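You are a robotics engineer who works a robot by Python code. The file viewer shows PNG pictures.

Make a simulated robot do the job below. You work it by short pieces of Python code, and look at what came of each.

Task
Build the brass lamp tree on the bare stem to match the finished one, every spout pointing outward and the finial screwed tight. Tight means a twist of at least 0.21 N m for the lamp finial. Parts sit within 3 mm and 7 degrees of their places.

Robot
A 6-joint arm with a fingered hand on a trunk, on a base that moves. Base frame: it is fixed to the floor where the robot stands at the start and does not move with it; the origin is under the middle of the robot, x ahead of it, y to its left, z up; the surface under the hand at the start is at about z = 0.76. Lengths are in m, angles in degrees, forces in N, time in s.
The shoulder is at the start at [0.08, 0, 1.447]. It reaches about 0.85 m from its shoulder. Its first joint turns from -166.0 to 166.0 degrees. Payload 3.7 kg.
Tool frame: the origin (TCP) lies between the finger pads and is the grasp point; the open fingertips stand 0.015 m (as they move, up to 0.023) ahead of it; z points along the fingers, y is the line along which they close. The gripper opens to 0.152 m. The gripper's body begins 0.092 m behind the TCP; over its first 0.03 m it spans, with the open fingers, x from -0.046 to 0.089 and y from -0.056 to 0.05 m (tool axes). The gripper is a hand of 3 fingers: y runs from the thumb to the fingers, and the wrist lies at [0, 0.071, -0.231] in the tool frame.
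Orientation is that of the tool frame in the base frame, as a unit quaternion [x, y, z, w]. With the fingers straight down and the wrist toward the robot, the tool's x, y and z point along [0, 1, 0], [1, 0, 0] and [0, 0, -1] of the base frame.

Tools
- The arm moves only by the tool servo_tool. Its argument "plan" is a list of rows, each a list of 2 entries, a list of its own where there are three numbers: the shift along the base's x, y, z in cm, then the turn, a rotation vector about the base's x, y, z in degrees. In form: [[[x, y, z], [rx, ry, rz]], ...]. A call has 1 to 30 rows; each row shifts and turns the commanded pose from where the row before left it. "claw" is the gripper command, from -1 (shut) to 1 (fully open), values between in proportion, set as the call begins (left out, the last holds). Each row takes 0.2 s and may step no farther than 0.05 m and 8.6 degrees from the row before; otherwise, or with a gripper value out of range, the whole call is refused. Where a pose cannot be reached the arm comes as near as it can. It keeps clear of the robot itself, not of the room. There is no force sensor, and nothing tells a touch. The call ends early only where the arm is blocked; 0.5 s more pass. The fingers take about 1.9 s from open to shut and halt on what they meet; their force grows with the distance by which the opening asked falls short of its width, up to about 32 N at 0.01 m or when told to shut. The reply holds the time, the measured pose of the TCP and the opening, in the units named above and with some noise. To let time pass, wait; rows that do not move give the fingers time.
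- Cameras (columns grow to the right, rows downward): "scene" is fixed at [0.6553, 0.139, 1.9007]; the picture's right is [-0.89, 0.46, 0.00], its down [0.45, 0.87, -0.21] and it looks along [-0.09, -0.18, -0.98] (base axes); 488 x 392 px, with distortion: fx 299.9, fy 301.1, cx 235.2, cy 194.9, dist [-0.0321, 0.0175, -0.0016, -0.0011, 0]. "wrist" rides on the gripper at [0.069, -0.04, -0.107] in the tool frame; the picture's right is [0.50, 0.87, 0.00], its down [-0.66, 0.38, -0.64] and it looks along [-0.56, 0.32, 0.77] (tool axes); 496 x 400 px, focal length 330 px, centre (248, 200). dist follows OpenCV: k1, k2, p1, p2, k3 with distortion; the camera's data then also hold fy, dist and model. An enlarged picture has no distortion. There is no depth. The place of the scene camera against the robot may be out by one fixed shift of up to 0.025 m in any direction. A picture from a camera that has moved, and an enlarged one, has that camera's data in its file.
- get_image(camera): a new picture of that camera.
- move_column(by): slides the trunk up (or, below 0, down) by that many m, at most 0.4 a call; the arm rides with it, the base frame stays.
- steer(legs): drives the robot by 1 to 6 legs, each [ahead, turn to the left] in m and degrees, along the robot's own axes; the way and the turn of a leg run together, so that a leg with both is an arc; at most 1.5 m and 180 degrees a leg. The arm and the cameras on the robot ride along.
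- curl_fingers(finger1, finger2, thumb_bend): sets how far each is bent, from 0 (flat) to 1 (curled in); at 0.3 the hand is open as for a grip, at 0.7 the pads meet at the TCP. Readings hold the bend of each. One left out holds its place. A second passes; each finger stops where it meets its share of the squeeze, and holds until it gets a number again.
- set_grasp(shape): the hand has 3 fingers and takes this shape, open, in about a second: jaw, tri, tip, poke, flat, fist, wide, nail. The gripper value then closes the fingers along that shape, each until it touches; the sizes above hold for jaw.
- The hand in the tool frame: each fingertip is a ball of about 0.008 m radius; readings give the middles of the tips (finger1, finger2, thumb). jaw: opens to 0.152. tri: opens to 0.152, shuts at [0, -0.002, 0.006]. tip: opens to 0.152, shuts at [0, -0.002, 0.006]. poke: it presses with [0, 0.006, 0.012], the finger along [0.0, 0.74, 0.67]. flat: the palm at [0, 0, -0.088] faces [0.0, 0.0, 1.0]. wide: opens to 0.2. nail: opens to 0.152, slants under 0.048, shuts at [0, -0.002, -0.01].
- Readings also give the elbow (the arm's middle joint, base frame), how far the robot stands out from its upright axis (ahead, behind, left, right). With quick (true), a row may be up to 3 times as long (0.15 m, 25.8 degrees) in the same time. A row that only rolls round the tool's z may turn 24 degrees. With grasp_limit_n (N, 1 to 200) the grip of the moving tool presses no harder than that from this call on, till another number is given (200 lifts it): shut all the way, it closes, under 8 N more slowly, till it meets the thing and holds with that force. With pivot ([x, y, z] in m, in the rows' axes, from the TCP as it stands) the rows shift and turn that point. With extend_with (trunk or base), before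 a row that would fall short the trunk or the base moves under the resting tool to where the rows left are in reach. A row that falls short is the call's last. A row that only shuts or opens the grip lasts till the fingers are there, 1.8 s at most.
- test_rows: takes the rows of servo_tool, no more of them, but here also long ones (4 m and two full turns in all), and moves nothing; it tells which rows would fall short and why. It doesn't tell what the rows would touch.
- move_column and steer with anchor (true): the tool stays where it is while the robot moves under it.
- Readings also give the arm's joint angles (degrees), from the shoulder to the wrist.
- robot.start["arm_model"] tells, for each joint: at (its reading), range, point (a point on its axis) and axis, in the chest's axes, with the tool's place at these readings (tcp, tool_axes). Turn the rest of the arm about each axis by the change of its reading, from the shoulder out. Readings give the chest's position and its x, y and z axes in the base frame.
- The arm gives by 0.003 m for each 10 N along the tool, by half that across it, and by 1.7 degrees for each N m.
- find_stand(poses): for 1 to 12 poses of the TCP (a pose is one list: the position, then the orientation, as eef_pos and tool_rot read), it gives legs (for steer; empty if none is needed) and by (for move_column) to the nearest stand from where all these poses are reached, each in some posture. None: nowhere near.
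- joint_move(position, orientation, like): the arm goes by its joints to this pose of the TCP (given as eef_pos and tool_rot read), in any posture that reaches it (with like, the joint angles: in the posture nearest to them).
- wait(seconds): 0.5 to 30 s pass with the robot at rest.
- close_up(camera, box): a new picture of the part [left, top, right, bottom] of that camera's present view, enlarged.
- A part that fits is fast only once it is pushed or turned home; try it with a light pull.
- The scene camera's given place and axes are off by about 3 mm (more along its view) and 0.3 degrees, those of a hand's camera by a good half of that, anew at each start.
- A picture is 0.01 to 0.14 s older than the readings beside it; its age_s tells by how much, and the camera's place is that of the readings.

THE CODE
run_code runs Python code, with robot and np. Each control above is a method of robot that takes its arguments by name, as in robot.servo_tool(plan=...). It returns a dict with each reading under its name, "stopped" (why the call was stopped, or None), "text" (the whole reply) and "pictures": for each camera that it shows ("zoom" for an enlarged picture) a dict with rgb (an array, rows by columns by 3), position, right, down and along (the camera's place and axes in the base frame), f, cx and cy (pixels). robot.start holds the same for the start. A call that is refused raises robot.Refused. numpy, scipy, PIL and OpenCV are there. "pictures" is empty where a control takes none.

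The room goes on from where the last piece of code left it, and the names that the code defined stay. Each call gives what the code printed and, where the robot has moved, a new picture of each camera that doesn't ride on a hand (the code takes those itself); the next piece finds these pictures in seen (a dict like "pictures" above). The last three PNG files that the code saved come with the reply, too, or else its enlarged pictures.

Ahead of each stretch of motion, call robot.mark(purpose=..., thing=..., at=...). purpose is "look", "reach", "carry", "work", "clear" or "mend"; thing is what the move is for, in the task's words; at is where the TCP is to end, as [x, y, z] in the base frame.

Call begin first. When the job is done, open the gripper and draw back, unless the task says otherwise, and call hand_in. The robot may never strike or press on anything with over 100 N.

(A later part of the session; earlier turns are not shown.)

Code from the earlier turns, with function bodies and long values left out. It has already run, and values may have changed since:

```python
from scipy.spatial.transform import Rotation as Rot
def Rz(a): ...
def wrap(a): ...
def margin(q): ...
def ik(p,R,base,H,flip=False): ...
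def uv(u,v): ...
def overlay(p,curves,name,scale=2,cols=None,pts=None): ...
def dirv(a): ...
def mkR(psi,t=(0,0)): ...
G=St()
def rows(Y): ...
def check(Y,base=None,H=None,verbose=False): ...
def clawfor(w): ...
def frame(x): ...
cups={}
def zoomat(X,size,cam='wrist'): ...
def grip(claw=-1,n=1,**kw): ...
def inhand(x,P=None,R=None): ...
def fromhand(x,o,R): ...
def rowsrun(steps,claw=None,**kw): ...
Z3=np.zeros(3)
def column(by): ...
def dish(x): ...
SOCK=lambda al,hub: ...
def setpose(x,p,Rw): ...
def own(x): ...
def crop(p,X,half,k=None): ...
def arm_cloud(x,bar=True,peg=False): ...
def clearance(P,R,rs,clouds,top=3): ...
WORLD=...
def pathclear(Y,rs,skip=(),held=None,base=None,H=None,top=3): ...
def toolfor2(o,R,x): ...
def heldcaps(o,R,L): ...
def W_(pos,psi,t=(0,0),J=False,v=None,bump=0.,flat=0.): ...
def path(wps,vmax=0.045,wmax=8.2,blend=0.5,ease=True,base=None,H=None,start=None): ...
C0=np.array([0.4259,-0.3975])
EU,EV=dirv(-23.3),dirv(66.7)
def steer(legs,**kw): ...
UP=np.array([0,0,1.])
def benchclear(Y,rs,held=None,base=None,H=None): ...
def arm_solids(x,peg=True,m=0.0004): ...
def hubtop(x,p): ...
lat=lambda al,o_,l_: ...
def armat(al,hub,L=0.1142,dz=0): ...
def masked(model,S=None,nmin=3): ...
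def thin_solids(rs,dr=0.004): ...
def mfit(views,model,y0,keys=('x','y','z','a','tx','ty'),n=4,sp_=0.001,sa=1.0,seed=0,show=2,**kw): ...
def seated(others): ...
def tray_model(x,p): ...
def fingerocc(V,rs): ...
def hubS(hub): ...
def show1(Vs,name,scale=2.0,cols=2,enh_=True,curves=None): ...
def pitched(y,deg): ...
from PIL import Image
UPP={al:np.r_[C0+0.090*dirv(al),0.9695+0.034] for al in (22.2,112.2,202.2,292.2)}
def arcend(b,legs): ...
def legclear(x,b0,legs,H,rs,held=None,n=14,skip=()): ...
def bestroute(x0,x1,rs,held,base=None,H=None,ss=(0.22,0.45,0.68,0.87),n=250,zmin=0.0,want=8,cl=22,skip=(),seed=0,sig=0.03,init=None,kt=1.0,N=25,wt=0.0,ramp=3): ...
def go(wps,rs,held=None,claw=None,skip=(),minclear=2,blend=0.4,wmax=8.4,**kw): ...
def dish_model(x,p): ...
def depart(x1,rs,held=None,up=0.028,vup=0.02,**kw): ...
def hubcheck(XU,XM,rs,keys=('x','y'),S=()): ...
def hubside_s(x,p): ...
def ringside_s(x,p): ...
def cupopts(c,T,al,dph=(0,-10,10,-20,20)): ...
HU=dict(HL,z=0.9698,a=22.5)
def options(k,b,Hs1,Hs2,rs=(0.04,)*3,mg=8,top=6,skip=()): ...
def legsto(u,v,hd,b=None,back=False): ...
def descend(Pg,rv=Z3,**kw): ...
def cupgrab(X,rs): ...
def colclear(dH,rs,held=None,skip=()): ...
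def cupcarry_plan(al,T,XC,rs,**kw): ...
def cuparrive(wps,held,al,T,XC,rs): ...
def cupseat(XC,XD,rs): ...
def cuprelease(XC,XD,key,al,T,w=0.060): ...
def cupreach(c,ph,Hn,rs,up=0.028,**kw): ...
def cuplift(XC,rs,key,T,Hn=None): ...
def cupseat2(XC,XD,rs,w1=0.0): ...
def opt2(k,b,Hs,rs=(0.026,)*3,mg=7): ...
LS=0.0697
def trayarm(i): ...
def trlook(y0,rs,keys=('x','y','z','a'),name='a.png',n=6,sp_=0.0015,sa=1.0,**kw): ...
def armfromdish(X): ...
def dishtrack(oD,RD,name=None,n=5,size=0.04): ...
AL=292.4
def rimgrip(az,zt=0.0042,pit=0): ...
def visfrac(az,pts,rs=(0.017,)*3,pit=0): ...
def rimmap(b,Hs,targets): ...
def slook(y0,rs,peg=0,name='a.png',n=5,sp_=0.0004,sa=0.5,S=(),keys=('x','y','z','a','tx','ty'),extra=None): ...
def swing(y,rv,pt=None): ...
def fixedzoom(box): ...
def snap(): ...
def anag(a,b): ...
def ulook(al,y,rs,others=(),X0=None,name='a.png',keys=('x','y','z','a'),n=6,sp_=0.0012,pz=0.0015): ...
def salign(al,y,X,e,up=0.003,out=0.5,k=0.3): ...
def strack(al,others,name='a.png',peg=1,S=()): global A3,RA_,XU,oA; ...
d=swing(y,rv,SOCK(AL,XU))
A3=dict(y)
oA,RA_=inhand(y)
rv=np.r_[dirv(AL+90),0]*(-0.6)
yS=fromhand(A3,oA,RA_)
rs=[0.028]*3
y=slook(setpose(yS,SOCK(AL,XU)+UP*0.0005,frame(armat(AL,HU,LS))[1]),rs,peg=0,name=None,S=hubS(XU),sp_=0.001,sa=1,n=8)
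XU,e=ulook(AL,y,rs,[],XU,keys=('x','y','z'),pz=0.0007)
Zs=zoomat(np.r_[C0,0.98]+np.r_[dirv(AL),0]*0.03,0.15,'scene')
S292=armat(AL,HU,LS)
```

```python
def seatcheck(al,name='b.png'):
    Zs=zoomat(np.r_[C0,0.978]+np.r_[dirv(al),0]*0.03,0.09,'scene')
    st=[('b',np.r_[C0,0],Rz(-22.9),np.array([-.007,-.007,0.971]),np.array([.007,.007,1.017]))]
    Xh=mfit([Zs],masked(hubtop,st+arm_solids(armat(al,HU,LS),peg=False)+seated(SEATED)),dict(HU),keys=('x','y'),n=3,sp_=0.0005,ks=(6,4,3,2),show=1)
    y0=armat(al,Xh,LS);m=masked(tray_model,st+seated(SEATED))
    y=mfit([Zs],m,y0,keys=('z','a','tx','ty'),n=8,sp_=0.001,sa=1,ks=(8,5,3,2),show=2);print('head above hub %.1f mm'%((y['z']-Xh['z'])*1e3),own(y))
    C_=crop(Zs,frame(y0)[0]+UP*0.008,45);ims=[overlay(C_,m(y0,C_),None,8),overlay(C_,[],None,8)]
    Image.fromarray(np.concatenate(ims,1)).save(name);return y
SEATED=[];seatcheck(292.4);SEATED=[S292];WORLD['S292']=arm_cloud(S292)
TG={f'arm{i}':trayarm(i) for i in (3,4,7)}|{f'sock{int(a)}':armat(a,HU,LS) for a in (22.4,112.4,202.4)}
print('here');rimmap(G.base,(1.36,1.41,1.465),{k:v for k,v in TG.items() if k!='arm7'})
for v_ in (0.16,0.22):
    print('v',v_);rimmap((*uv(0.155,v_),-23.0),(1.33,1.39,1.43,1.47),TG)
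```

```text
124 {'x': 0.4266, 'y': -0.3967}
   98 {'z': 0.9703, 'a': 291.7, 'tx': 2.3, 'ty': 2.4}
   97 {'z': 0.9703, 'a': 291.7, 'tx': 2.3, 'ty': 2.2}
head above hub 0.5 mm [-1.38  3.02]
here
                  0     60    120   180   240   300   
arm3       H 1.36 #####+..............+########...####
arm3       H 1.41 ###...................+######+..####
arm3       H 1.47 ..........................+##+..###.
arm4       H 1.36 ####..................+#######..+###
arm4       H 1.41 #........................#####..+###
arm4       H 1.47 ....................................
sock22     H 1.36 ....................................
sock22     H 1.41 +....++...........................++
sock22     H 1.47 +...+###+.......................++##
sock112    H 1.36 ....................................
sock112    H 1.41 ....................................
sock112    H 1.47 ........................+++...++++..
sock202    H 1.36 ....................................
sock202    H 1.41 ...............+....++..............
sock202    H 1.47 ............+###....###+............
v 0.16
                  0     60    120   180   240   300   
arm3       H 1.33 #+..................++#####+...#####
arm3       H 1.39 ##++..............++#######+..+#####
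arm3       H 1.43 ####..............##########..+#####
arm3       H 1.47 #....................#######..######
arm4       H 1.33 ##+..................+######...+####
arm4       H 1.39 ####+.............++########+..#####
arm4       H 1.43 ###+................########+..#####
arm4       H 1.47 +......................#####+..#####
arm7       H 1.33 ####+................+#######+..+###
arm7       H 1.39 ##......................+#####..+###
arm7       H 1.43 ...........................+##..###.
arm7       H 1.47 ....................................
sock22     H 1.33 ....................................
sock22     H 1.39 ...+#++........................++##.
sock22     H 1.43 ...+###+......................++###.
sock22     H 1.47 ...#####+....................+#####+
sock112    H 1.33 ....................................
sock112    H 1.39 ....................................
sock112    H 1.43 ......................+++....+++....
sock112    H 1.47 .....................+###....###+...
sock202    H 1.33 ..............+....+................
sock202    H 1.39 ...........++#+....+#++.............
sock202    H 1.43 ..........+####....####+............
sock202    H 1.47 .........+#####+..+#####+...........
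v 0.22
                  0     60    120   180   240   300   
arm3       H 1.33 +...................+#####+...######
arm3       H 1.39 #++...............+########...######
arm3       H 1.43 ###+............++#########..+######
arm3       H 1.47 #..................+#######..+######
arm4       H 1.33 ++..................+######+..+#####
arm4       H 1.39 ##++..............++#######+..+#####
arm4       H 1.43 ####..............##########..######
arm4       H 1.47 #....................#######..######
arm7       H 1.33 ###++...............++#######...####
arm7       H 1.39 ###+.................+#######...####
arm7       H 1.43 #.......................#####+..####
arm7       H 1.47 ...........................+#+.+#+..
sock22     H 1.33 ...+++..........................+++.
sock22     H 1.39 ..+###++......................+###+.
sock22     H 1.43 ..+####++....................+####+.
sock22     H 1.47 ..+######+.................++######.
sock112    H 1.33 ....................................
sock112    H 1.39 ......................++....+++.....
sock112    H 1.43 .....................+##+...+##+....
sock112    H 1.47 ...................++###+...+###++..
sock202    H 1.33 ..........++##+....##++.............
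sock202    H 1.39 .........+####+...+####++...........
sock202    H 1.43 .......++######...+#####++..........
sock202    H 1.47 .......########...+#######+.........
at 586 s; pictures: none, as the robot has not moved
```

```python
import itertools
HsP=(1.29,1.33,1.37,1.40,1.43,1.47)
def mm(P_,ps,t_,b,H_,ds): return min(margin(ik(P_+UP*d,mkR(ps,t_),b,H_)) for d in ds)
AZS=(25,30,35,40,45,250,255,260,265)
PK={(k,az):toolfor2(*rimgrip(az),y_) for k,y_ in TG.items() for az in AZS}
PHS=[p+d for p in (90,210,330) for d in (-20,-10,0,10,20)]
def standscore(b,verbose=False):
    A={(k,az):max((min(mm(*PK[k,az],b,H_,(0,0.03) if k[0]=='a' else (0,0.036)),25)+H_*0.1,H_) for H_ in (HsP if k[0]=='a' else (1.47,))) for k,az in PK}
    best=max((min(s[0] for s in sel),sum(s[0] for s in sel),sel) for perm in itertools.permutations(('sock22','sock112','sock202')) for sel in [[max((round(min(A[a,az][0],A[s,az][0])),a,s,az,A[a,az][1]) for az in AZS) for a,s in zip(('arm3','arm4','arm7'),perm)]])
    Cp={(k,ph):max((min(mm(np.array([cups[k]['x'],cups[k]['y'],0.793]),cups[k]['a']-90+ph,(0,0),b,H_,(0,0.03)),25)+H_*0.1,H_) for H_ in HsP) for k in ('cup4','cup5','cup6','cup7') for ph in PHS}
    Up={(al,ph):mm(UPP[al]+UP*0.033,al-90+ph,(0,0),b,1.47,(0,0.023)) for al in UPP for ph in PHS}
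    bc=max((min(s[0] for s in sel),sum(s[0] for s in sel),sel) for perm in itertools.permutations(UPP) for sel in [[max((round(min(Cp[k,ph][0],Up[al,ph])),k,al,ph,Cp[k,ph][1]) for ph in PHS) for k,al in zip(('cup4','cup5','cup6','cup7'),perm)]])
    fin=''.join('#' if m_>=8 else '+' if m_>=3 else '.' for m_ in [mm(np.r_[C0,1.04],ps,(0,0),b,1.47,(0,0.012)) for ps in range(0,360,10)])
    return best,bc,fin
for u_ in (0.155,0.11):
    for v_ in (0.16,0.19,0.22,0.25):
        best,bc,fin=standscore((*uv(u_,v_),-23.0));print(u_,v_,fin);print('   ',best[2]);print('   ',bc[2])
```

```text
0.155 0.16 ..++######..+######+................
    [(8, 'arm3', 'sock202', 250, 1.47), (6, 'arm4', 'sock112', 250, 1.47), (19, 'arm7', 'sock22', 35, 1.33)]
    [(20, 'cup4', 292.2, 190, 1.37), (24, 'cup5', 22.2, 220, 1.47), (14, 'cup6', 112.2, 110, 1.47), (25, 'cup7', 202.2, 310, 1.4)]
0.155 0.19 ..+######+..+######++...............
    [(11, 'arm3', 'sock202', 250, 1.47), (4, 'arm4', 'sock112', 250, 1.47), (18, 'arm7', 'sock22', 30, 1.33)]
    [(16, 'cup4', 112.2, 110, 1.43), (25, 'cup5', 292.2, 230, 1.47), (25, 'cup6', 22.2, 220, 1.47), (25, 'cup7', 202.2, 310, 1.43)]
0.155 0.22 ++#######+..########+...............
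    [(15, 'arm3', 'sock202', 250, 1.47), (1, 'arm4', 'sock112', 250, 1.47), (21, 'arm7', 'sock22', 30, 1.37)]
    [(20, 'cup4', 112.2, 110, 1.43), (25, 'cup5', 292.2, 230, 1.47), (25, 'cup6', 22.2, 220, 1.47), (25, 'cup7', 202.2, 310, 1.47)]
0.155 0.25 #########+..#########+..............
    [(0, 'arm3', 'sock112', 265, 1.47), (-99, 'arm4', 'sock202', 265, 1.47), (20, 'arm7', 'sock22', 25, 1.4)]
    [(22, 'cup4', 112.2, 110, 1.4), (25, 'cup5', 22.2, 220, 1.47), (-99, 'cup6', 292.2, 350, 1.47), (25, 'cup7', 202.2, 310, 1.47)]
0.11 0.16 ..+#######+..#######+...............
    [(13, 'arm3', 'sock22', 30, 1.37), (13, 'arm4', 'sock202', 250, 1.43), (11, 'arm7', 'sock112', 250, 1.29)]
    [(11, 'cup4', 202.2, 70, 1.37), (25, 'cup5', 22.2, 230, 1.47), (25, 'cup6', 292.2, 220, 1.43), (11, 'cup7', 112.2, 110, 1.37)]
0.11 0.19 ++########..+########++.............
    [(17, 'arm3', 'sock202', 250, 1.43), (8, 'arm4', 'sock112', 250, 1.43), (13, 'arm7', 'sock22', 30, 1.29)]
    [(14, 'cup4', 202.2, 70, 1.37), (25, 'cup5', 22.2, 220, 1.47), (17, 'cup6', 292.2, 230, 1.43), (14, 'cup7', 112.2, 110, 1.4)]
0.11 0.22 .#########..+#########..............
    [(6, 'arm3', 'sock112', 250, 1.47), (15, 'arm4', 'sock22', 25, 1.37), (4, 'arm7', 'sock202', 250, 1.37)]
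    [(16, 'cup4', 112.2, 110, 1.37), (25, 'cup5', 22.2, 220, 1.43), (-99, 'cup6', 292.2, 350, 1.43), (25, 'cup7', 202.2, 310, 1.43)]
0.11 0.25 ..+#######..########................
    [(4, 'arm3', 'sock112', 250, 1.47), (-99, 'arm4', 'sock202', 265, 1.47), (18, 'arm7', 'sock22', 25, 1.33)]
    [(19, 'cup4', 112.2, 110, 1.37), (25, 'cup5', 22.2, 220, 1.43), (-99, 'cup6', 292.2, 350, 1.47), (25, 'cup7', 202.2, 310, 1.43)]
at 586 s; pictures: none, as the robot has not moved
```

```python
for u_,v_ in ((0.09,0.15),(0.09,0.17),(0.11,0.145),(0.11,0.17),(0.13,0.15),(0.13,0.17)):
    best,bc,fin=standscore((*uv(u_,v_),-23.0));print(u_,v_,fin);print('   ',best[2]);print('   ',bc[2])
def along(legs,x,H_,b=None,n=7):
    b=b or G.base;out=[]
    for d,t in legs:
        for s in np.linspace(0,1,n)[1:]:
            q=ik(x[:3],mkR(x[3],x[4:]),arcend(b,[(d*s,t*s)]),H_);out.append((round(margin(q)),None if q is None else round(q[0])))
        b=arcend(b,[(d,t)])
    return out
P_,ps,t_=PK['arm3',30];xh=np.r_[P_+UP*(0.03+0.094),ps,t_]
for ph_,back in ((0,True),(-30,True),(30,False)):
    legs=legsto(0.19-0.08*np.cos(np.radians(ph_)),0.165-0.08*np.sin(np.radians(ph_)),-23.3+ph_,back=back);print(legs,along(legs,xh,G.H))
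```

```text
0.09 0.15 ..+#######+..########+..............
    [(11, 'arm3', 'sock22', 30, 1.33), (15, 'arm4', 'sock202', 250, 1.4), (13, 'arm7', 'sock112', 250, 1.29)]
    [(13, 'cup4', 112.2, 70, 1.33), (25, 'cup5', 292.2, 230, 1.43), (21, 'cup6', 22.2, 220, 1.43), (25, 'cup7', 202.2, 310, 1.37)]
0.09 0.17 .+########+..########++.............
    [(17, 'arm3', 'sock202', 250, 1.43), (10, 'arm4', 'sock22', 30, 1.33), (12, 'arm7', 'sock112', 250, 1.29)]
    [(11, 'cup4', 112.2, 70, 1.33), (25, 'cup5', 22.2, 230, 1.43), (17, 'cup6', 292.2, 230, 1.43), (25, 'cup7', 202.2, 310, 1.37)]
0.11 0.145 ..+#######+..#######+...............
    [(12, 'arm3', 'sock22', 30, 1.37), (12, 'arm4', 'sock202', 250, 1.4), (12, 'arm7', 'sock112', 250, 1.29)]
    [(11, 'cup4', 112.2, 70, 1.37), (25, 'cup5', 22.2, 230, 1.47), (25, 'cup6', 292.2, 220, 1.43), (25, 'cup7', 202.2, 310, 1.37)]
0.11 0.17 ..+#######+..########+..............
    [(13, 'arm3', 'sock22', 30, 1.37), (14, 'arm4', 'sock202', 250, 1.43), (10, 'arm7', 'sock112', 250, 1.33)]
    [(12, 'cup4', 202.2, 70, 1.37), (25, 'cup5', 22.2, 230, 1.47), (12, 'cup6', 112.2, 110, 1.47), (25, 'cup7', 292.2, 310, 1.4)]
0.13 0.15 ...+######...#######+...............
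    [(10, 'arm3', 'sock202', 250, 1.47), (15, 'arm4', 'sock22', 35, 1.37), (10, 'arm7', 'sock112', 250, 1.33)]
    [(16, 'cup4', 292.2, 190, 1.33), (25, 'cup5', 22.2, 230, 1.47), (11, 'cup6', 112.2, 110, 1.47), (25, 'cup7', 202.2, 310, 1.4)]
0.13 0.17 ..+#######...#######+...............
    [(12, 'arm3', 'sock202', 250, 1.47), (8, 'arm4', 'sock112', 250, 1.43), (16, 'arm7', 'sock22', 35, 1.29)]
    [(12, 'cup4', 112.2, 110, 1.43), (25, 'cup5', 22.2, 230, 1.47), (25, 'cup6', 292.2, 220, 1.47), (25, 'cup7', 202.2, 310, 1.4)]
[[0, -66.9], [-0.144, 0], [0, 71.2]] [(24, -38), (27, -50), (16, -62), (-99, None), (-99, None), (-99, None), (-99, None), (-99, None), (-99, None), (-99, None), (-99, None), (-99, None), (-99, None), (-99, None), (12, -44), (19, -31), (16, -17), (14, -4)]
[[0, -74.2], [-0.18, 0], [0, 48.6]] [(24, -39), (26, -53), (10, -66), (-99, None), (-99, None), (-99, None), (-99, None), (-99, None), (-99, None), (-99, None), (-99, None), (-99, None), (-99, None), (-99, None), (-99, None), (18, -52), (16, -43), (14, -34)]
[[0, 114.6], [0.103, 0], [0, -80.3]] [(18, -3), (17, 19), (18, 41), (17, 62), (-99, None), (-99, None), (-99, None), (-99, None), (-99, None), (-99, None), (-99, None), (-99, None), (-99, None), (-99, None), (-99, None), (-99, None), (16, 41), (14, 26)]
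at 586 s; pictures: none, as the robot has not moved
```

```python
legs=legsto(0.107,0.158,-23.3,back=True);print(legs)
x1=G.cmd.copy();x1[2]=1.062;x1[4:]=0
print(margin(ik(x1[:3],mkR(x1[3]),G.base,G.H)))
c=legclear(x1,G.base,legs,G.H,rs);assert c>20
go([W_(G.cmd[:3]+UP*0.028,G.cmd[3],G.cmd[4:],v=0.02),W_(x1[:3],x1[3],(0,0))],rs,minclear=1)
robot.mark(purpose='reach',thing='short copper-tier arm',at=[float(v) for v in PK['arm3',30][0]])
steer(legs);print(np.array(G.base[:2])@EU,np.array(G.base[:2])@EV)
```

```text
[[0, -64.8], [-0.139, 0], [0, 69.1]]
9.439026925489785
drive clear [('stem', (35.0, 'f2t')), ('S292', (47.9, 'f2t')), ('wall', (332.4, 'f2t'))] max base u 0.156 end u 0.107 v 0.158 hd -23.4
rows 4 min margin 9.4 end margin 9.4 max joint step 3.1 max tilt 1.9
  clear mm [(2.9, 'S292', 'f2t', 1), (31.0, 'stem', 'f1m', 1), (36.8, 'hubU', 'f1d', 1)]
t=587.1 P=[ 0.4553 -0.4823  1.0611] psi=50.1 tilt=[-0.   0.1] w=0.0411 H=1.464 q=[25, 31, 0, 90, -41, -106, -119]
  lag mm/deg [ 0.2  1.4 -0.5] [-0.07 -0.05  0.13]
t=594.3 P=[ 0.5093 -0.297   1.0616] psi=57.4 tilt=[0. 0.] w=0.0411 H=1.465 q=[25, 31, 0, 90, -41, -106, -119]
  base [0.156, 0.1064, -20.3] [  0.153   0.106 -20.254]
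0.09894911608873357 0.15780875268900116
at 594 s; pictures: scene
```

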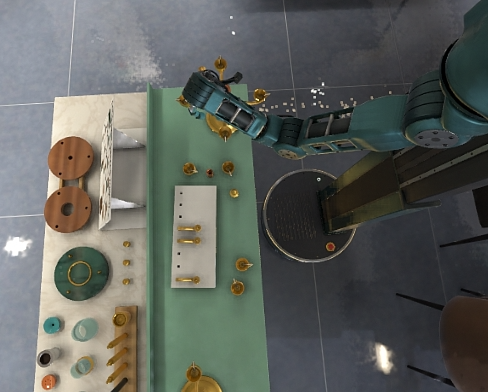

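```python
best,bc,fin=standscore(G.base);print(best[2],bc[2],fin,sep='\n')
for k in ('arm3','arm4','arm7'):
    for az in (25,30,35,40,245,250,255,260):
        P_,ps,t_=toolfor2(*rimgrip(az),TG[k]);ms=[(H_,round(mm(P_,ps,t_,G.base,H_,(0,0.03)))) for H_ in (1.25,1.29,1.32,1.35,1.38,1.41,1.44)];ms=[m_ for m_ in ms if m_[1]>=6]
        if ms: print(k,az,ms,'j7',round(ik(P_,mkR(ps,t_),G.base,ms[0][0])[6]),clearance(P_,mkR(ps,t_),[0.027]*3,{n:v for n,v in WORLD.items() if n!=k},1))
for k in ('sock22','sock112','sock202'):
    s=[]
    for az in (25,30,35,40,245,250,255,260):
        P_,ps,t_=toolfor2(*rimgrip(az),TG[k]);m_=mm(P_,ps,t_,G.base,1.47,(0,0.036))
        if m_>4: s.append((az,round(m_),round(mm(P_,ps,t_,G.base,1.44,(0,0.036))),'j7',round(ik(P_,mkR(ps,t_),G.base,1.47)[6])))
    print(k,s)
```

```text
[(15, 'arm3', 'sock202', 250, 1.43), (13, 'arm4', 'sock22', 30, 1.33), (12, 'arm7', 'sock112', 250, 1.29)]
[(11, 'cup4', 112.2, 70, 1.37), (25, 'cup5', 292.2, 230, 1.47), (22, 'cup6', 22.2, 230, 1.43), (25, 'cup7', 202.2, 310, 1.37)]
..+#######+..########+..............
arm3 25 [(1.32, 8), (1.35, 14)] j7 76 [(1.2, 'thd', 'arm4')]
arm3 30 [(1.32, 6), (1.35, 12)] j7 71 [(3.5, 'thd', 'arm4')]
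arm3 35 [(1.35, 8)] j7 58 [(5.8, 'thd', 'arm4')]
arm3 245 [(1.25, 24), (1.29, 30), (1.32, 35), (1.35, 38), (1.38, 41), (1.41, 39), (1.44, 26)] j7 -140 [(-4.3, 'f2d', 'arm4')]
arm3 250 [(1.25, 25), (1.29, 28), (1.32, 30), (1.35, 33), (1.38, 36), (1.41, 39), (1.44, 29)] j7 -145 [(-3.6, 'f2d', 'arm4')]
arm3 255 [(1.25, 20), (1.29, 23), (1.32, 25), (1.35, 27), (1.38, 30), (1.41, 33), (1.44, 31)] j7 -150 [(-2.4, 'f2d', 'arm4')]
arm3 260 [(1.25, 16), (1.29, 18), (1.32, 20), (1.35, 22), (1.38, 24), (1.41, 27), (1.44, 30)] j7 -155 [(-0.8, 'f2d', 'arm4')]
arm4 25 [(1.29, 8), (1.32, 13), (1.35, 14)] j7 83 [(5.3, 'f2d', 'arm3')]
arm4 30 [(1.29, 6), (1.32, 11)] j7 79 [(3.0, 'f2d', 'arm3')]
arm4 35 [(1.32, 10)] j7 68 [(0.8, 'f2d', 'arm3')]
arm4 40 [(1.32, 9)] j7 62 [(-1.2, 'f2d', 'arm3')]
arm4 245 [(1.25, 24), (1.29, 30), (1.32, 35), (1.35, 40), (1.38, 41), (1.41, 30), (1.44, 8)] j7 -134 [(15.5, 'f1d', 'arm3')]
arm4 250 [(1.25, 25), (1.29, 32), (1.32, 37), (1.35, 40), (1.38, 43), (1.41, 32), (1.44, 15)] j7 -139 [(12.9, 'f1d', 'arm3')]
arm4 255 [(1.25, 26), (1.29, 29), (1.32, 31), (1.35, 34), (1.38, 37), (1.41, 34), (1.44, 19)] j7 -144 [(10.3, 'f1d', 'arm3')]
arm4 260 [(1.25, 21), (1.29, 24), (1.32, 26), (1.35, 29), (1.38, 31), (1.41, 35), (1.44, 22)] j7 -149 [(7.8, 'f1d', 'arm3')]
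arm7 25 [(1.25, 14)] j7 89 [(84.0, 'f2p', 'arm4')]
arm7 245 [(1.25, 29), (1.29, 27), (1.32, 14)] j7 -116 [(97.5, 'f1m', 'arm4')]
arm7 250 [(1.25, 31), (1.29, 31), (1.32, 20)] j7 -121 [(94.4, 'f1m', 'arm4')]
arm7 255 [(1.25, 33), (1.29, 34), (1.32, 25)] j7 -126 [(91.2, 'f1m', 'arm4')]
arm7 260 [(1.25, 34), (1.29, 37), (1.32, 28), (1.35, 14)] j7 -132 [(87.5, 'f1p', 'arm4')]
sock22 [(25, 8, 7, 'j7', 163), (30, 13, 12, 'j7', 157), (35, 18, 16, 'j7', 152), (40, 23, 21, 'j7', 146)]
sock112 [(245, 16, 14, 'j7', -153), (250, 12, 10, 'j7', -159), (255, 7, 6, 'j7', -164)]
sock202 [(245, 17, 13, 'j7', 102), (250, 15, 10, 'j7', 97), (255, 12, 8, 'j7', 93), (260, 10, 6, 'j7', 88)]
at 594 s; pictures: none, as the robot has not moved
```

```python
TH='short copper-tier arm'
def sreach(i,az,Hn,rs,up=0.0,claw=None,**kw):
    y0=trayarm(i);Pn,psn,tn=toolfor2(*rimgrip(az),y0);dH=Hn-G.H
    robot.mark(purpose='reach',thing=TH,at=[float(v) for v in Pn])
    a=dict(n=600,cl=30,want=8,kt=0.5,wt=0.15,ramp=4);a.update(kw);x1=np.r_[Pn+UP*(0.024-dH),psn,tn]
    wps=depart(x1,rs,up=up,**a) if up else bestroute(G.cmd,x1,rs,None,**a)
    go(wps,rs,minclear=1,claw=claw)
    assert colclear(dH,rs)>4;column(dH)
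    y=trlook(y0,rs,n=8,sp_=0.002,name=None);return slook(pitched(y,1.0),rs,sp_=0.0008,sa=0.8,n=6)
def sgrab(y,rs):
    o_,R_=inhand(y);Dt=o_+R_@[LS,0,0.034];aim=np.array([0,0.0018,0.0038])
    descend(G.P+G.R@(Dt-aim))
    y=slook(y,rs,sp_=0.001,name=None);o_,R_=inhand(y);er=o_+R_@[LS,0,0.034]-aim;print('off aim mm',(er*1e3).round(1))
    d=G.R@er-(G.cmd[:3]-G.P)*0.5
    if abs(er[2])>0.002 or np.linalg.norm(er[:2])>0.0028:
        rowsrun([(d*0.6,Z3),(d*0.4,Z3)]);y=slook(y,rs,sp_=0.001,name=None);o_,R_=inhand(y);er=o_+R_@[LS,0,0.034]-aim;print('off aim mm',(er*1e3).round(1));d=G.R@er-(G.cmd[:3]-G.P)*0.5
        assert abs(er[2])<0.002
    r=rowsrun([(d*0.8,Z3)]+[(Z3,Z3)]*4,claw=-1,grasp_limit_n=24)
    return slook(y,[0.017]*3,sp_=0.001)
yT=sreach(4,247,1.405,rs)
```

```text
route margin 10.3 clear 76.0 length 0.418 turn 73 lean share 0.50 ['u 0.0559 v 0.2085 z 1.0276', 'u 0.0758 v 0.2956 z 0.9924', 'u 0.0956 v 0.3827 z 0.9572', 'u 0.1121 v 0.4547 z 0.9281']
rows 11 min margin 10.5 end margin 41.2 max joint step 7.5 max tilt 1.0
  clear mm [(68.1, 'arm4', 'f2t', 11), (71.5, 'arm3', 'f1t', 11), (166.7, 'wall', 'thd', 11)]
t=597.1 P=[0.7411 0.0167 0.9092] psi=129.9 tilt=[-0.  -0.2] w=0.0411 H=1.465 q=[-19, 31, 0, 56, -33, -62, -121]
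  lag mm/deg [1.  1.1 0.3] [-0.13 -0.02 -0.23]
  column clear [(18.9, 'arm4', 'f1t', 1)]
t=598.4 P=[0.7392 0.0174 0.8489] psi=129.8 tilt=[ 0.2 -0.2] w=0.0411 H=1.404 q=[-19, 31, 0, 56, -33, -62, -122]
  lag mm/deg [0.7 0.9 0.5] [-0.12  0.07 -0.15]
   97 {'x': 0.8001, 'y': -0.0138, 'z': 0.7869, 'a': 154.6}
   94 {'x': 0.8002, 'y': -0.0137, 'z': 0.7867, 'a': 154.7}
in tool: neck [ 0.0014 -0.0024  0.042 ] dish [0.0026 0.0003 0.028 ] head [-0.0265 -0.063   0.0621] az 245.2 pitch 0.1 roll -0.2 [[0.0241, 0.0142, 0.0059], [-0.0251, 0.0133, 0.0058], [0.0005, -0.0273, 0.0065]]
sc 117 dish in tool [0.001  0.0013 0.0318] tip [-0.0282 -0.0642  0.0841] az 246.4 pitch -2.2 roll 0.6 | head z 0.7859 own [-0.86  2.29] a 153.5 [[0.0241, 0.0142, 0.0059], [-0.0251, 0.0133, 0.0058], [0.0005, -0.0273, 0.0065]]
at 598 s; pictures: scene, a.png
```

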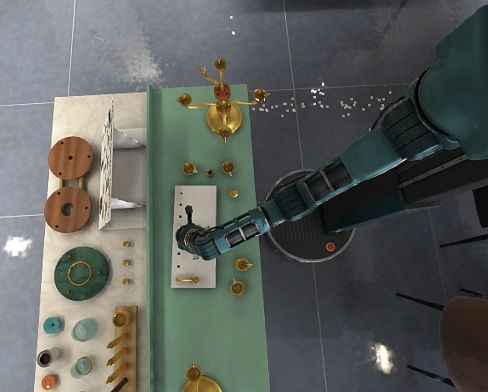

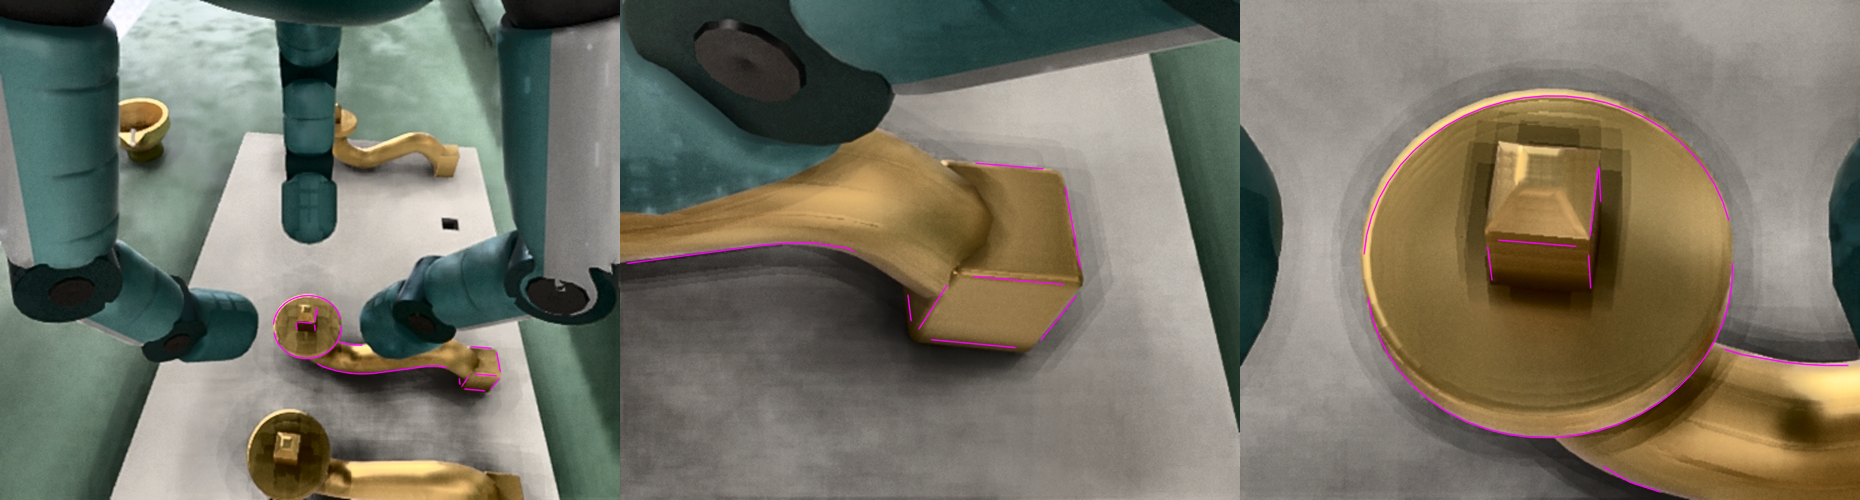

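```python
aim=np.array([0,0.0018,0.0038])
def dishin(y): o_,R_=inhand(y);return o_+R_@[LS,0,0.034]
Dt=dishin(yT);Dt[2]=0.5*(Dt[2]+G.P[2]-0.8177)
descend(G.P+G.R@(Dt-aim))
yT=slook(yT,rs,sp_=0.001,n=8);print('by kinematics',G.P[2]-0.8177,G.last['eef_pos'][2]-0.8177)
Zd=zoomat(dish(yT),0.042);X=mfit([fingerocc(Zd,rs)],dish_model,dict(x=dish(yT)[0],y=dish(yT)[1],z=dish(yT)[2],a=yT['a'],tx=yT['tx'],ty=yT['ty']),keys=('x','y','z'),n=8,sp_=0.001,ks=(12,8,6,4,3,2),show=3);print(inhand(X)[0])
```

```text
t=599.6 P=[0.7384 0.017  0.8209] psi=129.9 tilt=[-0.  -0.2] w=0.0411 H=1.404 q=[-19, 32, 0, 47, -36, -56, -116]
  cmd [  0.7388   0.0164   0.8209 129.8681   0.0264  -0.1554] lag mm [-0.7  0.5 -0.1]
sc 98 dish in tool [0.0014 0.001  0.0022] tip [-0.0271 -0.0634  0.0562] az 244.7 pitch -0.8 roll -1.9 | head z 0.7859 own [1.84 0.92] a 155.2 [[0.0241, 0.0142, 0.0059], [-0.0251, 0.0133, 0.0058], [0.0005, -0.0273, 0.0065]]
by kinematics 0.0032265336928800625 0.0030000000000000027
   45 {'x': 0.7368, 'y': 0.0176, 'z': 0.8178}
   44 {'x': 0.7368, 'y': 0.0176, 'z': 0.8178}
   42 {'x': 0.7368, 'y': 0.0176, 'z': 0.8178}
[0.0009 0.0015 0.0031]
at 600 s; pictures: scene, a.png
```

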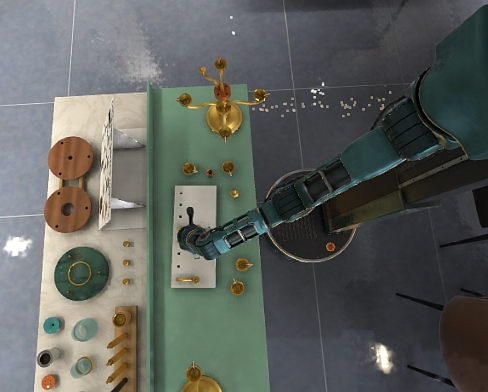

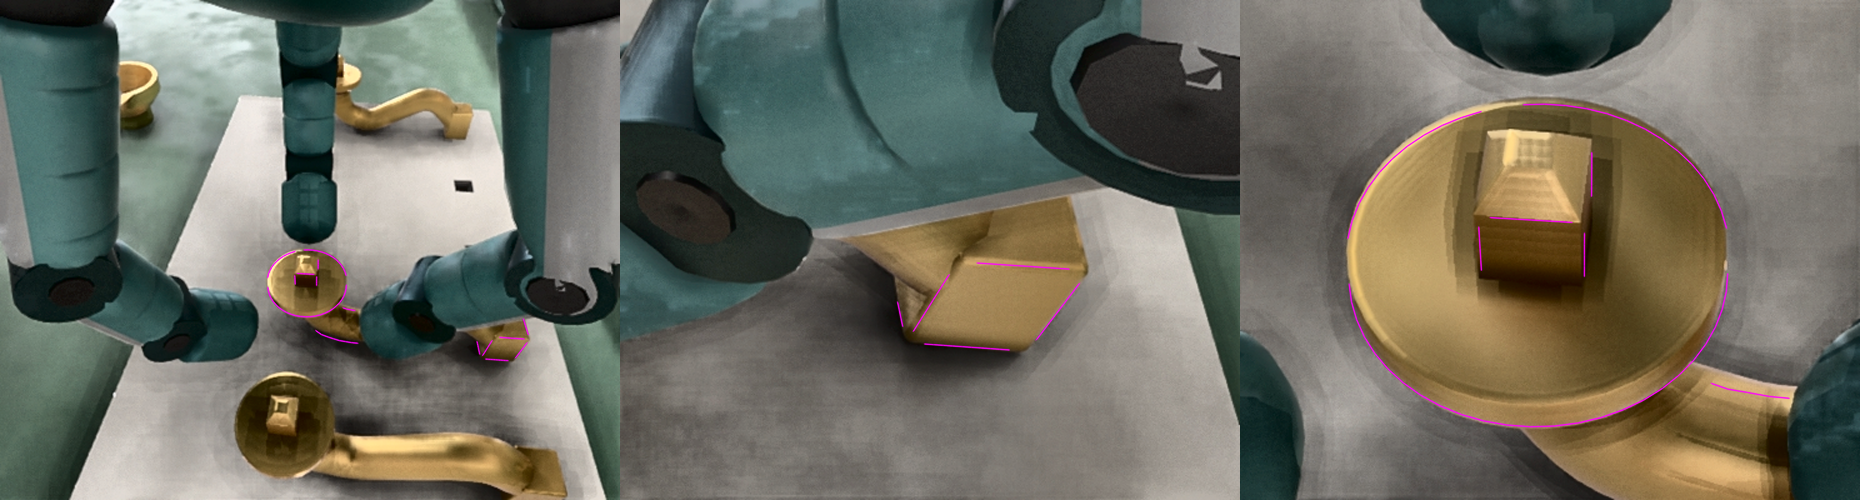

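```python
a_before=153.8
r=rowsrun([(np.array([-0.0004,0,0.0006]),Z3)]+[(Z3,Z3)]*4,claw=-1,grasp_limit_n=24);rs=[0.017]*3
yG=slook(yT,rs,sp_=0.001,n=8)
```

```text
t=602.1 P=[0.7384 0.0145 0.8204] psi=129.7 tilt=[-0.3 -0.5] w=0.0188 H=1.403 q=[-19, 32, 0, 47, -36, -56, -116]
  cmd [  0.7384   0.0164   0.8215 129.8681   0.0264  -0.1554] lag mm [ 0.7 -2.1 -0.5]
sc 42 dish in tool [-0.0053  0.0076  0.0058] tip [-0.0292 -0.0631  0.0539] az 248.2 pitch -5.3 roll -4.3 | head z 0.7881 own [4.33 5.95] a 151.3 [[0.0068, 0.0043, 0.002], [-0.0115, 0.0057, 0.0037], [0.0004, -0.0139, 0.0042]]
at 602 s; pictures: scene, a.png
```

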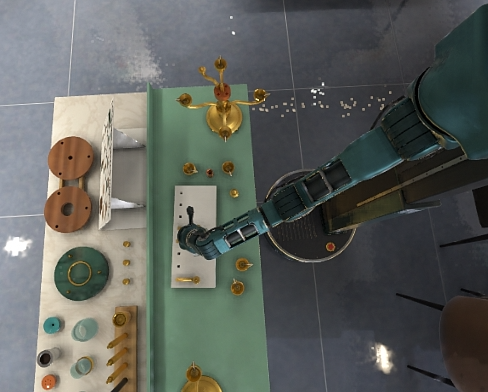

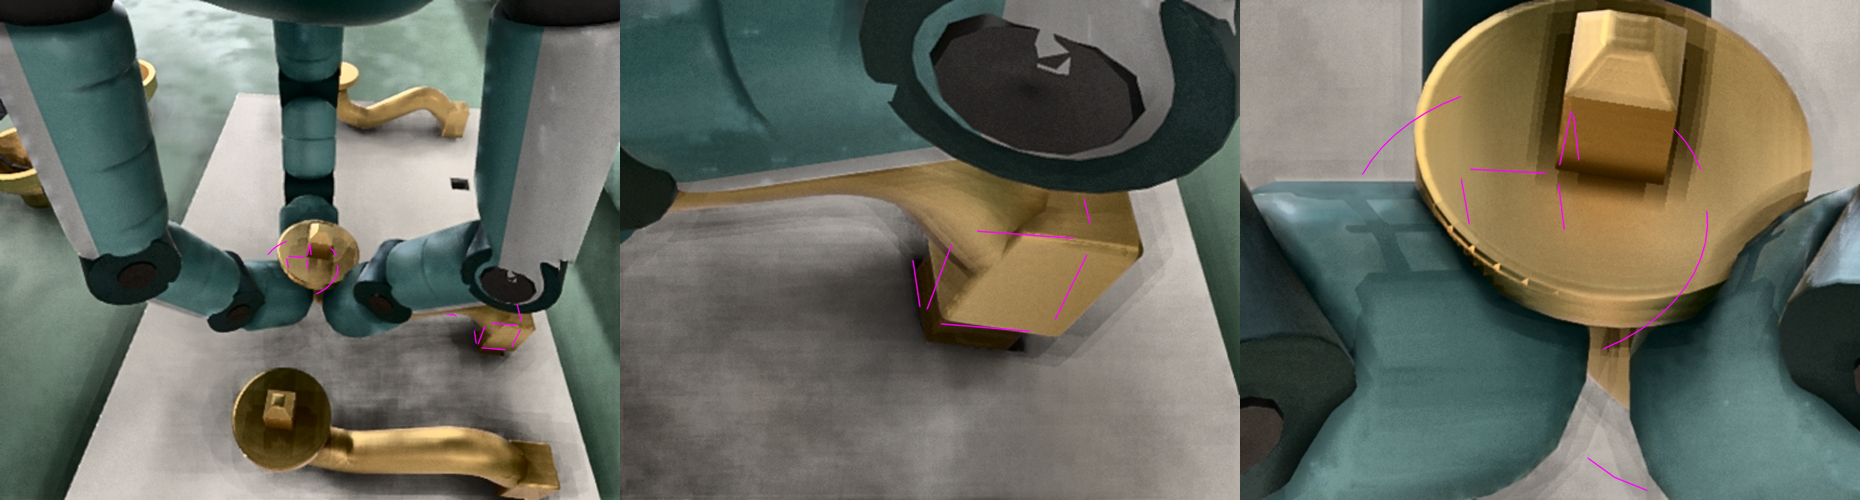

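```python
robot.mark(purpose='mend',thing=TH,at=[float(v) for v in G.cmd[:3]+UP*0.0015])
d=G.R@np.array([0.0014,0.0012,-0.0013]);print(d)
rowsrun([(d*0.3,Z3),(d*0.4,Z3),(d*0.3,Z3),(Z3,Z3)],claw=clawfor(0.034));rs=[0.025]*3
def dishfit(y,rs,n=8,sp_=0.001):
    N=dish(y);X=mfit([fingerocc(zoomat(N,0.042),rs)],masked(dish_model,thin_solids(rs,0.003)),dict(x=N[0],y=N[1],z=N[2],a=y['a'],tx=y['tx'],ty=y['ty']),keys=('x','y','z'),n=n,sp_=sp_,ks=(12,8,6,4,3,2),show=0);print('dish alone sc %.0f'%X['sc'],inhand(X)[0].round(4),'z %.4f'%X['z']);return inhand(X)[0]
yT=slook(yT,rs,sp_=0.0015,n=10,sa=1);Dt=dishfit(yT,rs);print('by kinematics',G.P[2]-0.8177)
```

```text
[-0.0019  0.      0.0013]
t=603.9 P=[0.7353 0.0171 0.8231] psi=129.9 tilt=[ 0.1 -0.1] w=0.0347 H=1.404 q=[-19, 31, 0, 49, -35, -57, -118]
  cmd [  0.7366   0.0165   0.8228 129.8681   0.0264  -0.1554] lag mm [-1.2  0.1  0.5]
sc 96 dish in tool [-0.003  -0.0003  0.0047] tip [-0.0301 -0.0654  0.0586] az 245.8 pitch -0.9 roll -2.0 | head z 0.7855 own [1.91 0.9 ] a 154.1 [[0.0212, 0.0122, 0.006], [-0.0219, 0.013, 0.0058], [-0.0002, -0.0249, 0.0059]]
dish alone sc 44 [-0.0034  0.0002  0.0054] z 0.8177
by kinematics 0.005372266679276927
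at 604 s; pictures: scene, a.png
```

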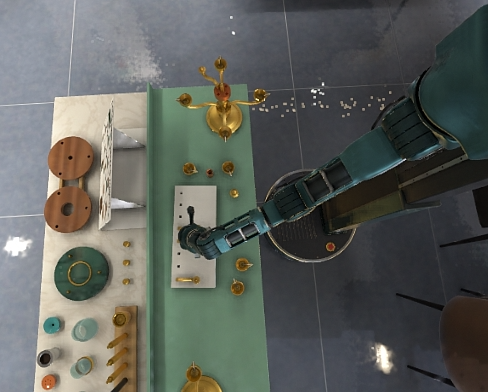

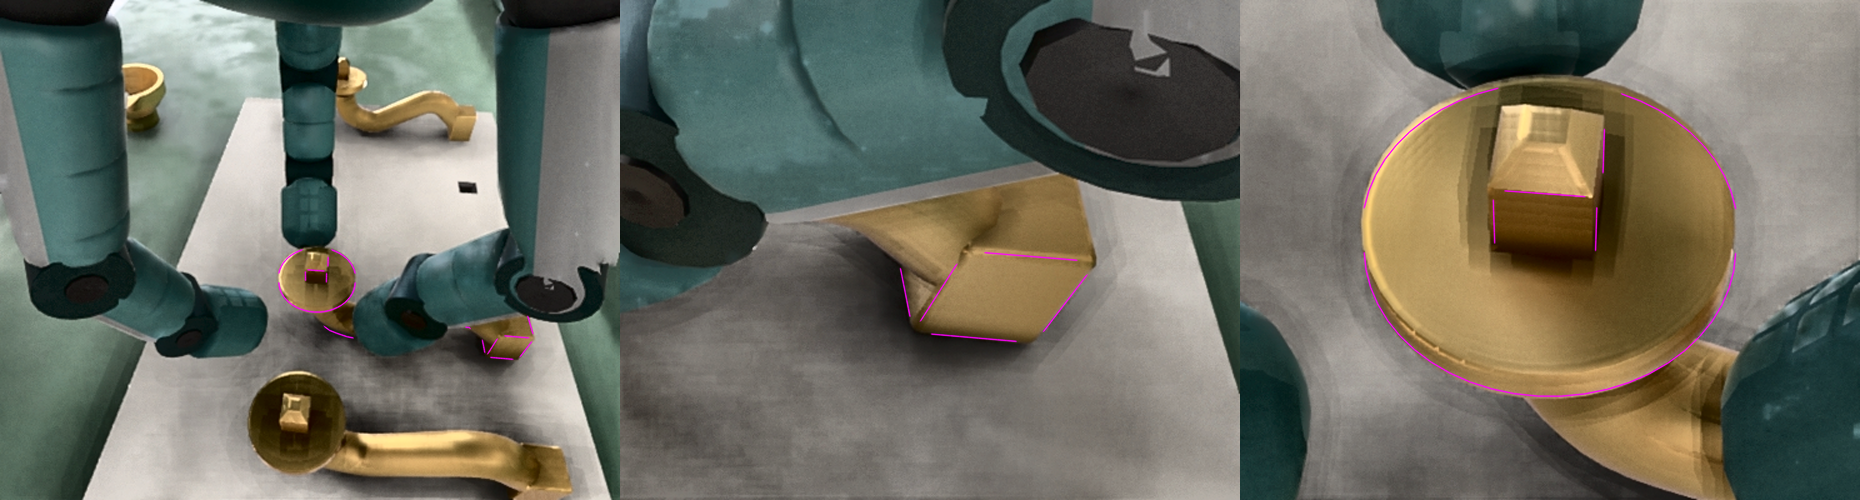

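```python
rowsrun([(np.array([0.0005,0.0008,-0.0002]),Z3),(np.array([0.0004,0.0005,-0.0001]),Z3)])
yT=slook(yT,rs,sp_=0.001,n=5,name=None);Dt=dishfit(yT,rs);Dm=(Dt+dishin(yT))/2;print(Dm,'by kinematics',G.P[2]-0.8177)
assert 0.0038<Dm[2]<0.0058 and -0.0026<Dm[0]<0.0005 and -0.002<Dm[1]<0.0015
r=rowsrun([(Z3,Z3)]*5,claw=-1,grasp_limit_n=24);rs=[0.017]*3
yG=slook(yT,rs,sp_=0.001,n=8)
```

```text
t=604.6 P=[0.739  0.0182 0.8236] psi=129.9 tilt=[-0.1 -0.2] w=0.0346 H=1.404 q=[-19, 32, 0, 48, -36, -57, -117]
  cmd [  0.7375   0.0178   0.8225 129.8681   0.0264  -0.1554] lag mm [0.5 0.3 1.2]
sc 96 dish in tool [-0.0007  0.0007  0.0045] tip [-0.028  -0.0643  0.0584] az 245.9 pitch -0.9 roll -1.7 | head z 0.7865 own [1.65 1.1 ] a 154.0 [[0.0212, 0.0122, 0.006], [-0.0219, 0.013, 0.0058], [-0.0002, -0.0249, 0.0059]]
dish alone sc 45 [-0.0012  0.0012  0.0052] z 0.8184
[-0.001   0.0009  0.0049] by kinematics 0.0059449037728075416
t=606.2 P=[0.7387 0.0185 0.8233] psi=130.0 tilt=[-0.  -0.2] w=0.0228 H=1.404 q=[-19, 32, 0, 48, -36, -57, -117]
  cmd [  0.7375   0.0178   0.8225 129.8681   0.0264  -0.1554] lag mm [0.2 0.5 0.8]
sc 91 dish in tool [ 0.0003 -0.0003  0.0024] tip [-0.0271 -0.0643  0.0575] az 246.4 pitch 0.1 roll -0.5 | head z 0.7870 own [0.43 0.12] a 153.5 [[0.0141, 0.0082, 0.0047], [-0.0157, 0.0085, 0.0044], [-0.0004, -0.0203, 0.0055]]
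at 606 s; pictures: scene, a.png
```

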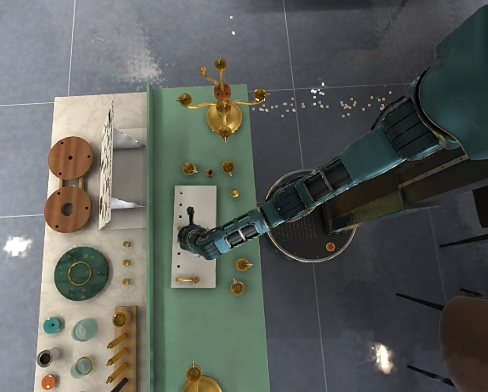

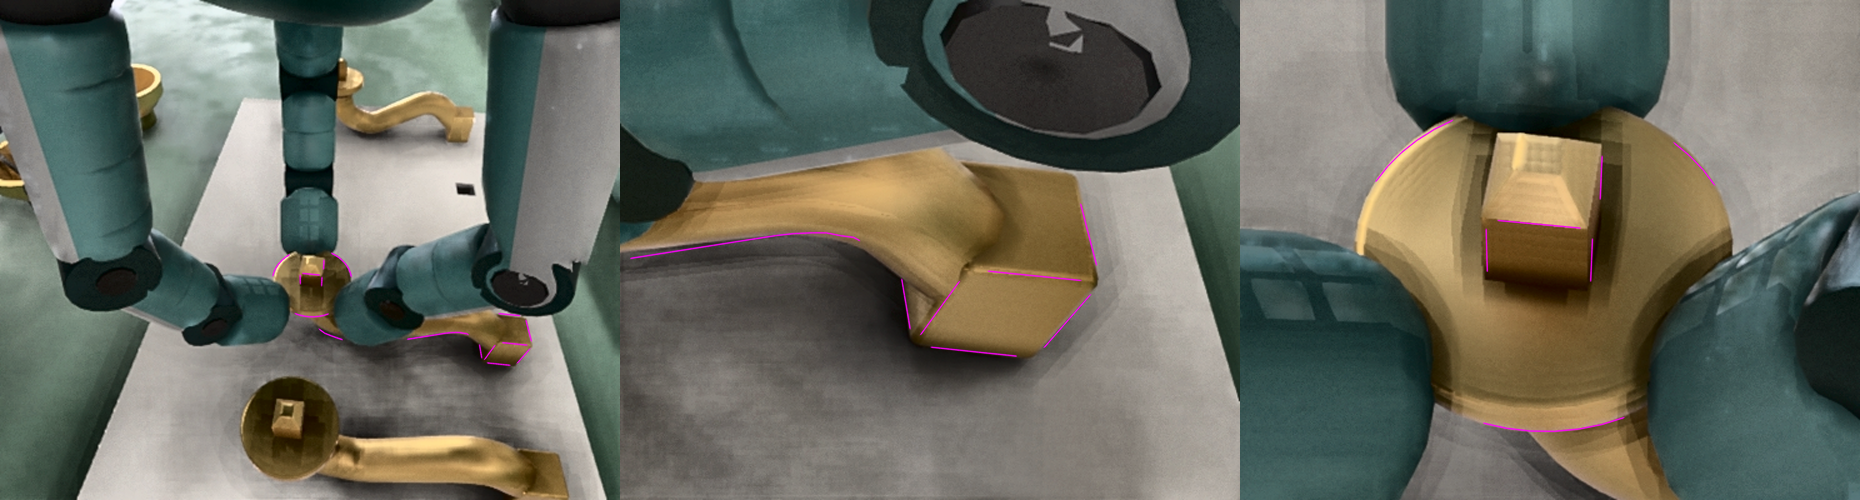

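```python
def sdraw(yG,key,al,a_hole=153.3,pit=1.3):
    global A3,oA,RA_
    A3=dict(yG);oA,RA_=inhand(yG);WORLD.pop(key,None)
    robot.mark(purpose='carry',thing=TH,at=[float(v) for v in toolfor2(oA,RA_,armat(al,HU,LS))[0]])
    ro,pi=own(yG);dy=wrap(a_hole-yG['a']);dy=dy if abs(dy)>1.2 else 0
    rv=-np.r_[dirv(yG['a']),0]*ro*0.7+UP*dy+np.r_[dirv(yG['a']+90),0]*np.clip(pit-pi,0,1.5);d=swing(yG,rv);d[2]=0
    rowsrun([(d*0.6+UP*0.0005,rv*0.6),(d*0.4+UP*0.002,rv*0.4),(UP*0.0035,Z3),(UP*0.003,Z3),(UP*0.001,Z3)])
    y=slook(fromhand(A3,oA,RA_),rs,sp_=0.0006,sa=1,n=8);o2,Rn=inhand(y);print('in-hand change mm',((o2-oA)*1e3).round(1),'deg',Rot.from_matrix(RA_.T@Rn).as_rotvec(degrees=True).round(1));return y
AL=112.4;y=sdraw(yG,'arm4',AL)
```

```text
t=607.8 P=[0.7375 0.0168 0.8327] psi=130.1 tilt=[-0.2 -1.3] w=0.0233 H=1.404 q=[-19, 30, 0, 54, -35, -59, -119]
  cmd [  0.7367   0.0179   0.8325 129.8687  -0.2301  -1.3458] lag mm [ 0.8 -1.2  0.2]
sc 95 dish in tool [ 0.0002 -0.0003  0.0025] tip [-0.0258 -0.0629  0.0599] az 247.1 pitch 2.0 roll -0.4 | head z 0.7953 own [-0.02 -0.7 ] a 153.0 [[0.0141, 0.0082, 0.0047], [-0.0157, 0.0085, 0.0044], [0.0003, -0.0178, 0.0048]]
in-hand change mm [1.  0.7 2.4] deg [-0.1 -1.9 -0.7]
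at 608 s; pictures: scene, a.png
```

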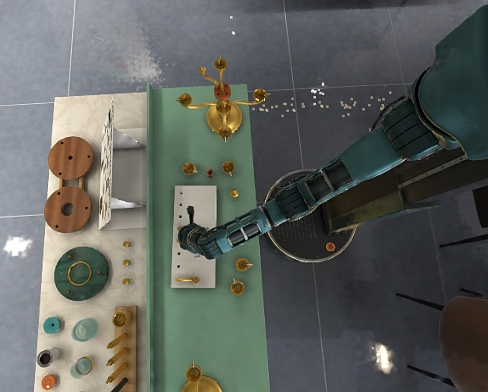

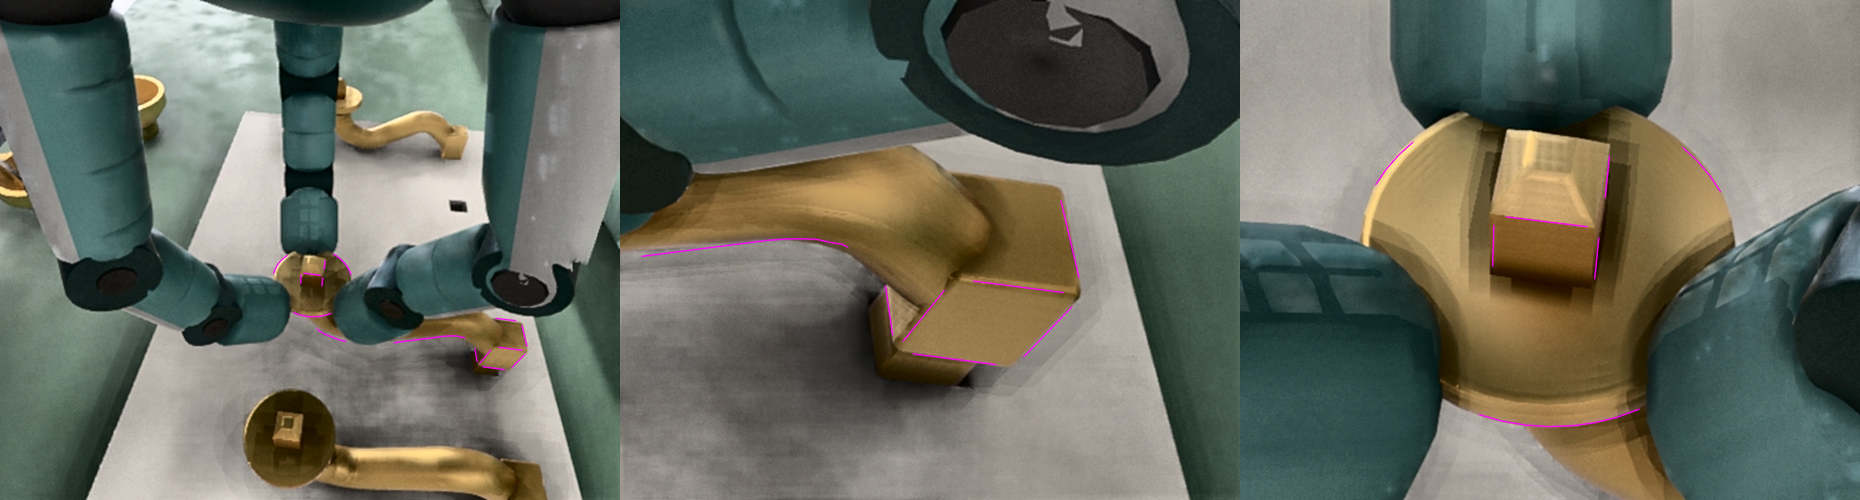

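```python
def sraise(y,al,Hn=1.468,**kw):
    global A3,oA,RA_
    A3=dict(y);oA,RA_=inhand(y);column(Hn-G.H)
    y=slook(fromhand(A3,oA,RA_),rs,peg=1,sp_=0.0006,sa=1,n=8);o2,Rn=inhand(y);print('in-hand change mm',((o2-oA)*1e3).round(1),'deg',Rot.from_matrix(RA_.T@Rn).as_rotvec(degrees=True).round(1))
    A3=dict(y);oA,RA_=inhand(y);held=heldcaps(oA,RA_,LS)
    Pf,psf,tf=toolfor2(oA,RA_,pitched(armat(al,HU,LS),0));Pp=Pf+UP*0.036+np.r_[dirv(al),0]*0.008
    print(Pf,psf,tf,[round(margin(ik(p,mkR(psf,tf),G.base,G.H))) for p in (Pf,Pp)])
    a=dict(n=800,cl=30,want=7,wt=0.3,kt=0.3,ramp=4);a.update(kw)
    wps=bestroute(G.cmd,np.r_[Pp,psf,tf],rs,held,**a);Y=path(wps,start=G.cmd,wmax=8.4,blend=0.4);check(Y);pathclear(Y,rs,(),held);benchclear(Y,rs,held)
    print(robot.test_rows(plan=rows(Y[::2] if len(Y)>31 else Y))['text'].split('\n')[0]);return wps,held
wps,held=sraise(y,AL)
```

```text
t=609.1 P=[0.7374 0.0176 0.8983] psi=130.1 tilt=[-0.2 -1.2] w=0.0232 H=1.468 q=[-19, 30, 0, 54, -35, -59, -119]
  lag mm/deg [ 1.2 -1.   1.1] [ 0.17 -0.02  0.13]
sc 112 dish in tool [-0.0002 -0.0002  0.0029] tip [-0.0245 -0.0634  0.0604] az 248.9 pitch 2.0 roll -0.1 | head z 0.8604 own [-0.27 -0.84] a 151.2 [[0.0141, 0.0082, 0.0047], [-0.0157, 0.0085, 0.0044], [0.0003, -0.0178, 0.0048]]
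in-hand change mm [ 1.4 -0.5  0.5] deg [-0.3 -0.  -1.8]
[ 0.392  -0.3126  1.0067] 91.25388078291451 [-1.8221 -0.8936] [15, 13]
route margin 14.3 clear 28.1 length 0.502 turn -39 lean share 0.40 ['u 0.0688 v 0.4177 z 0.9452', 'u 0.0187 v 0.3227 z 0.9873', 'u -0.0231 v 0.2209 z 1.0172', 'u -0.0521 v 0.1321 z 1.0337']
rows 13 min margin 12.9 end margin 12.9 max joint step 13.4 max tilt 2.0
  clear mm [(6.4, 'hubU', 'held', 13), (13.7, 'stem', 'held', 13), (31.8, 'C67', 'held', 10)]
  bench (0.071, 'held', 0)
every row is in reach
at 609 s; pictures: scene, a.png
```

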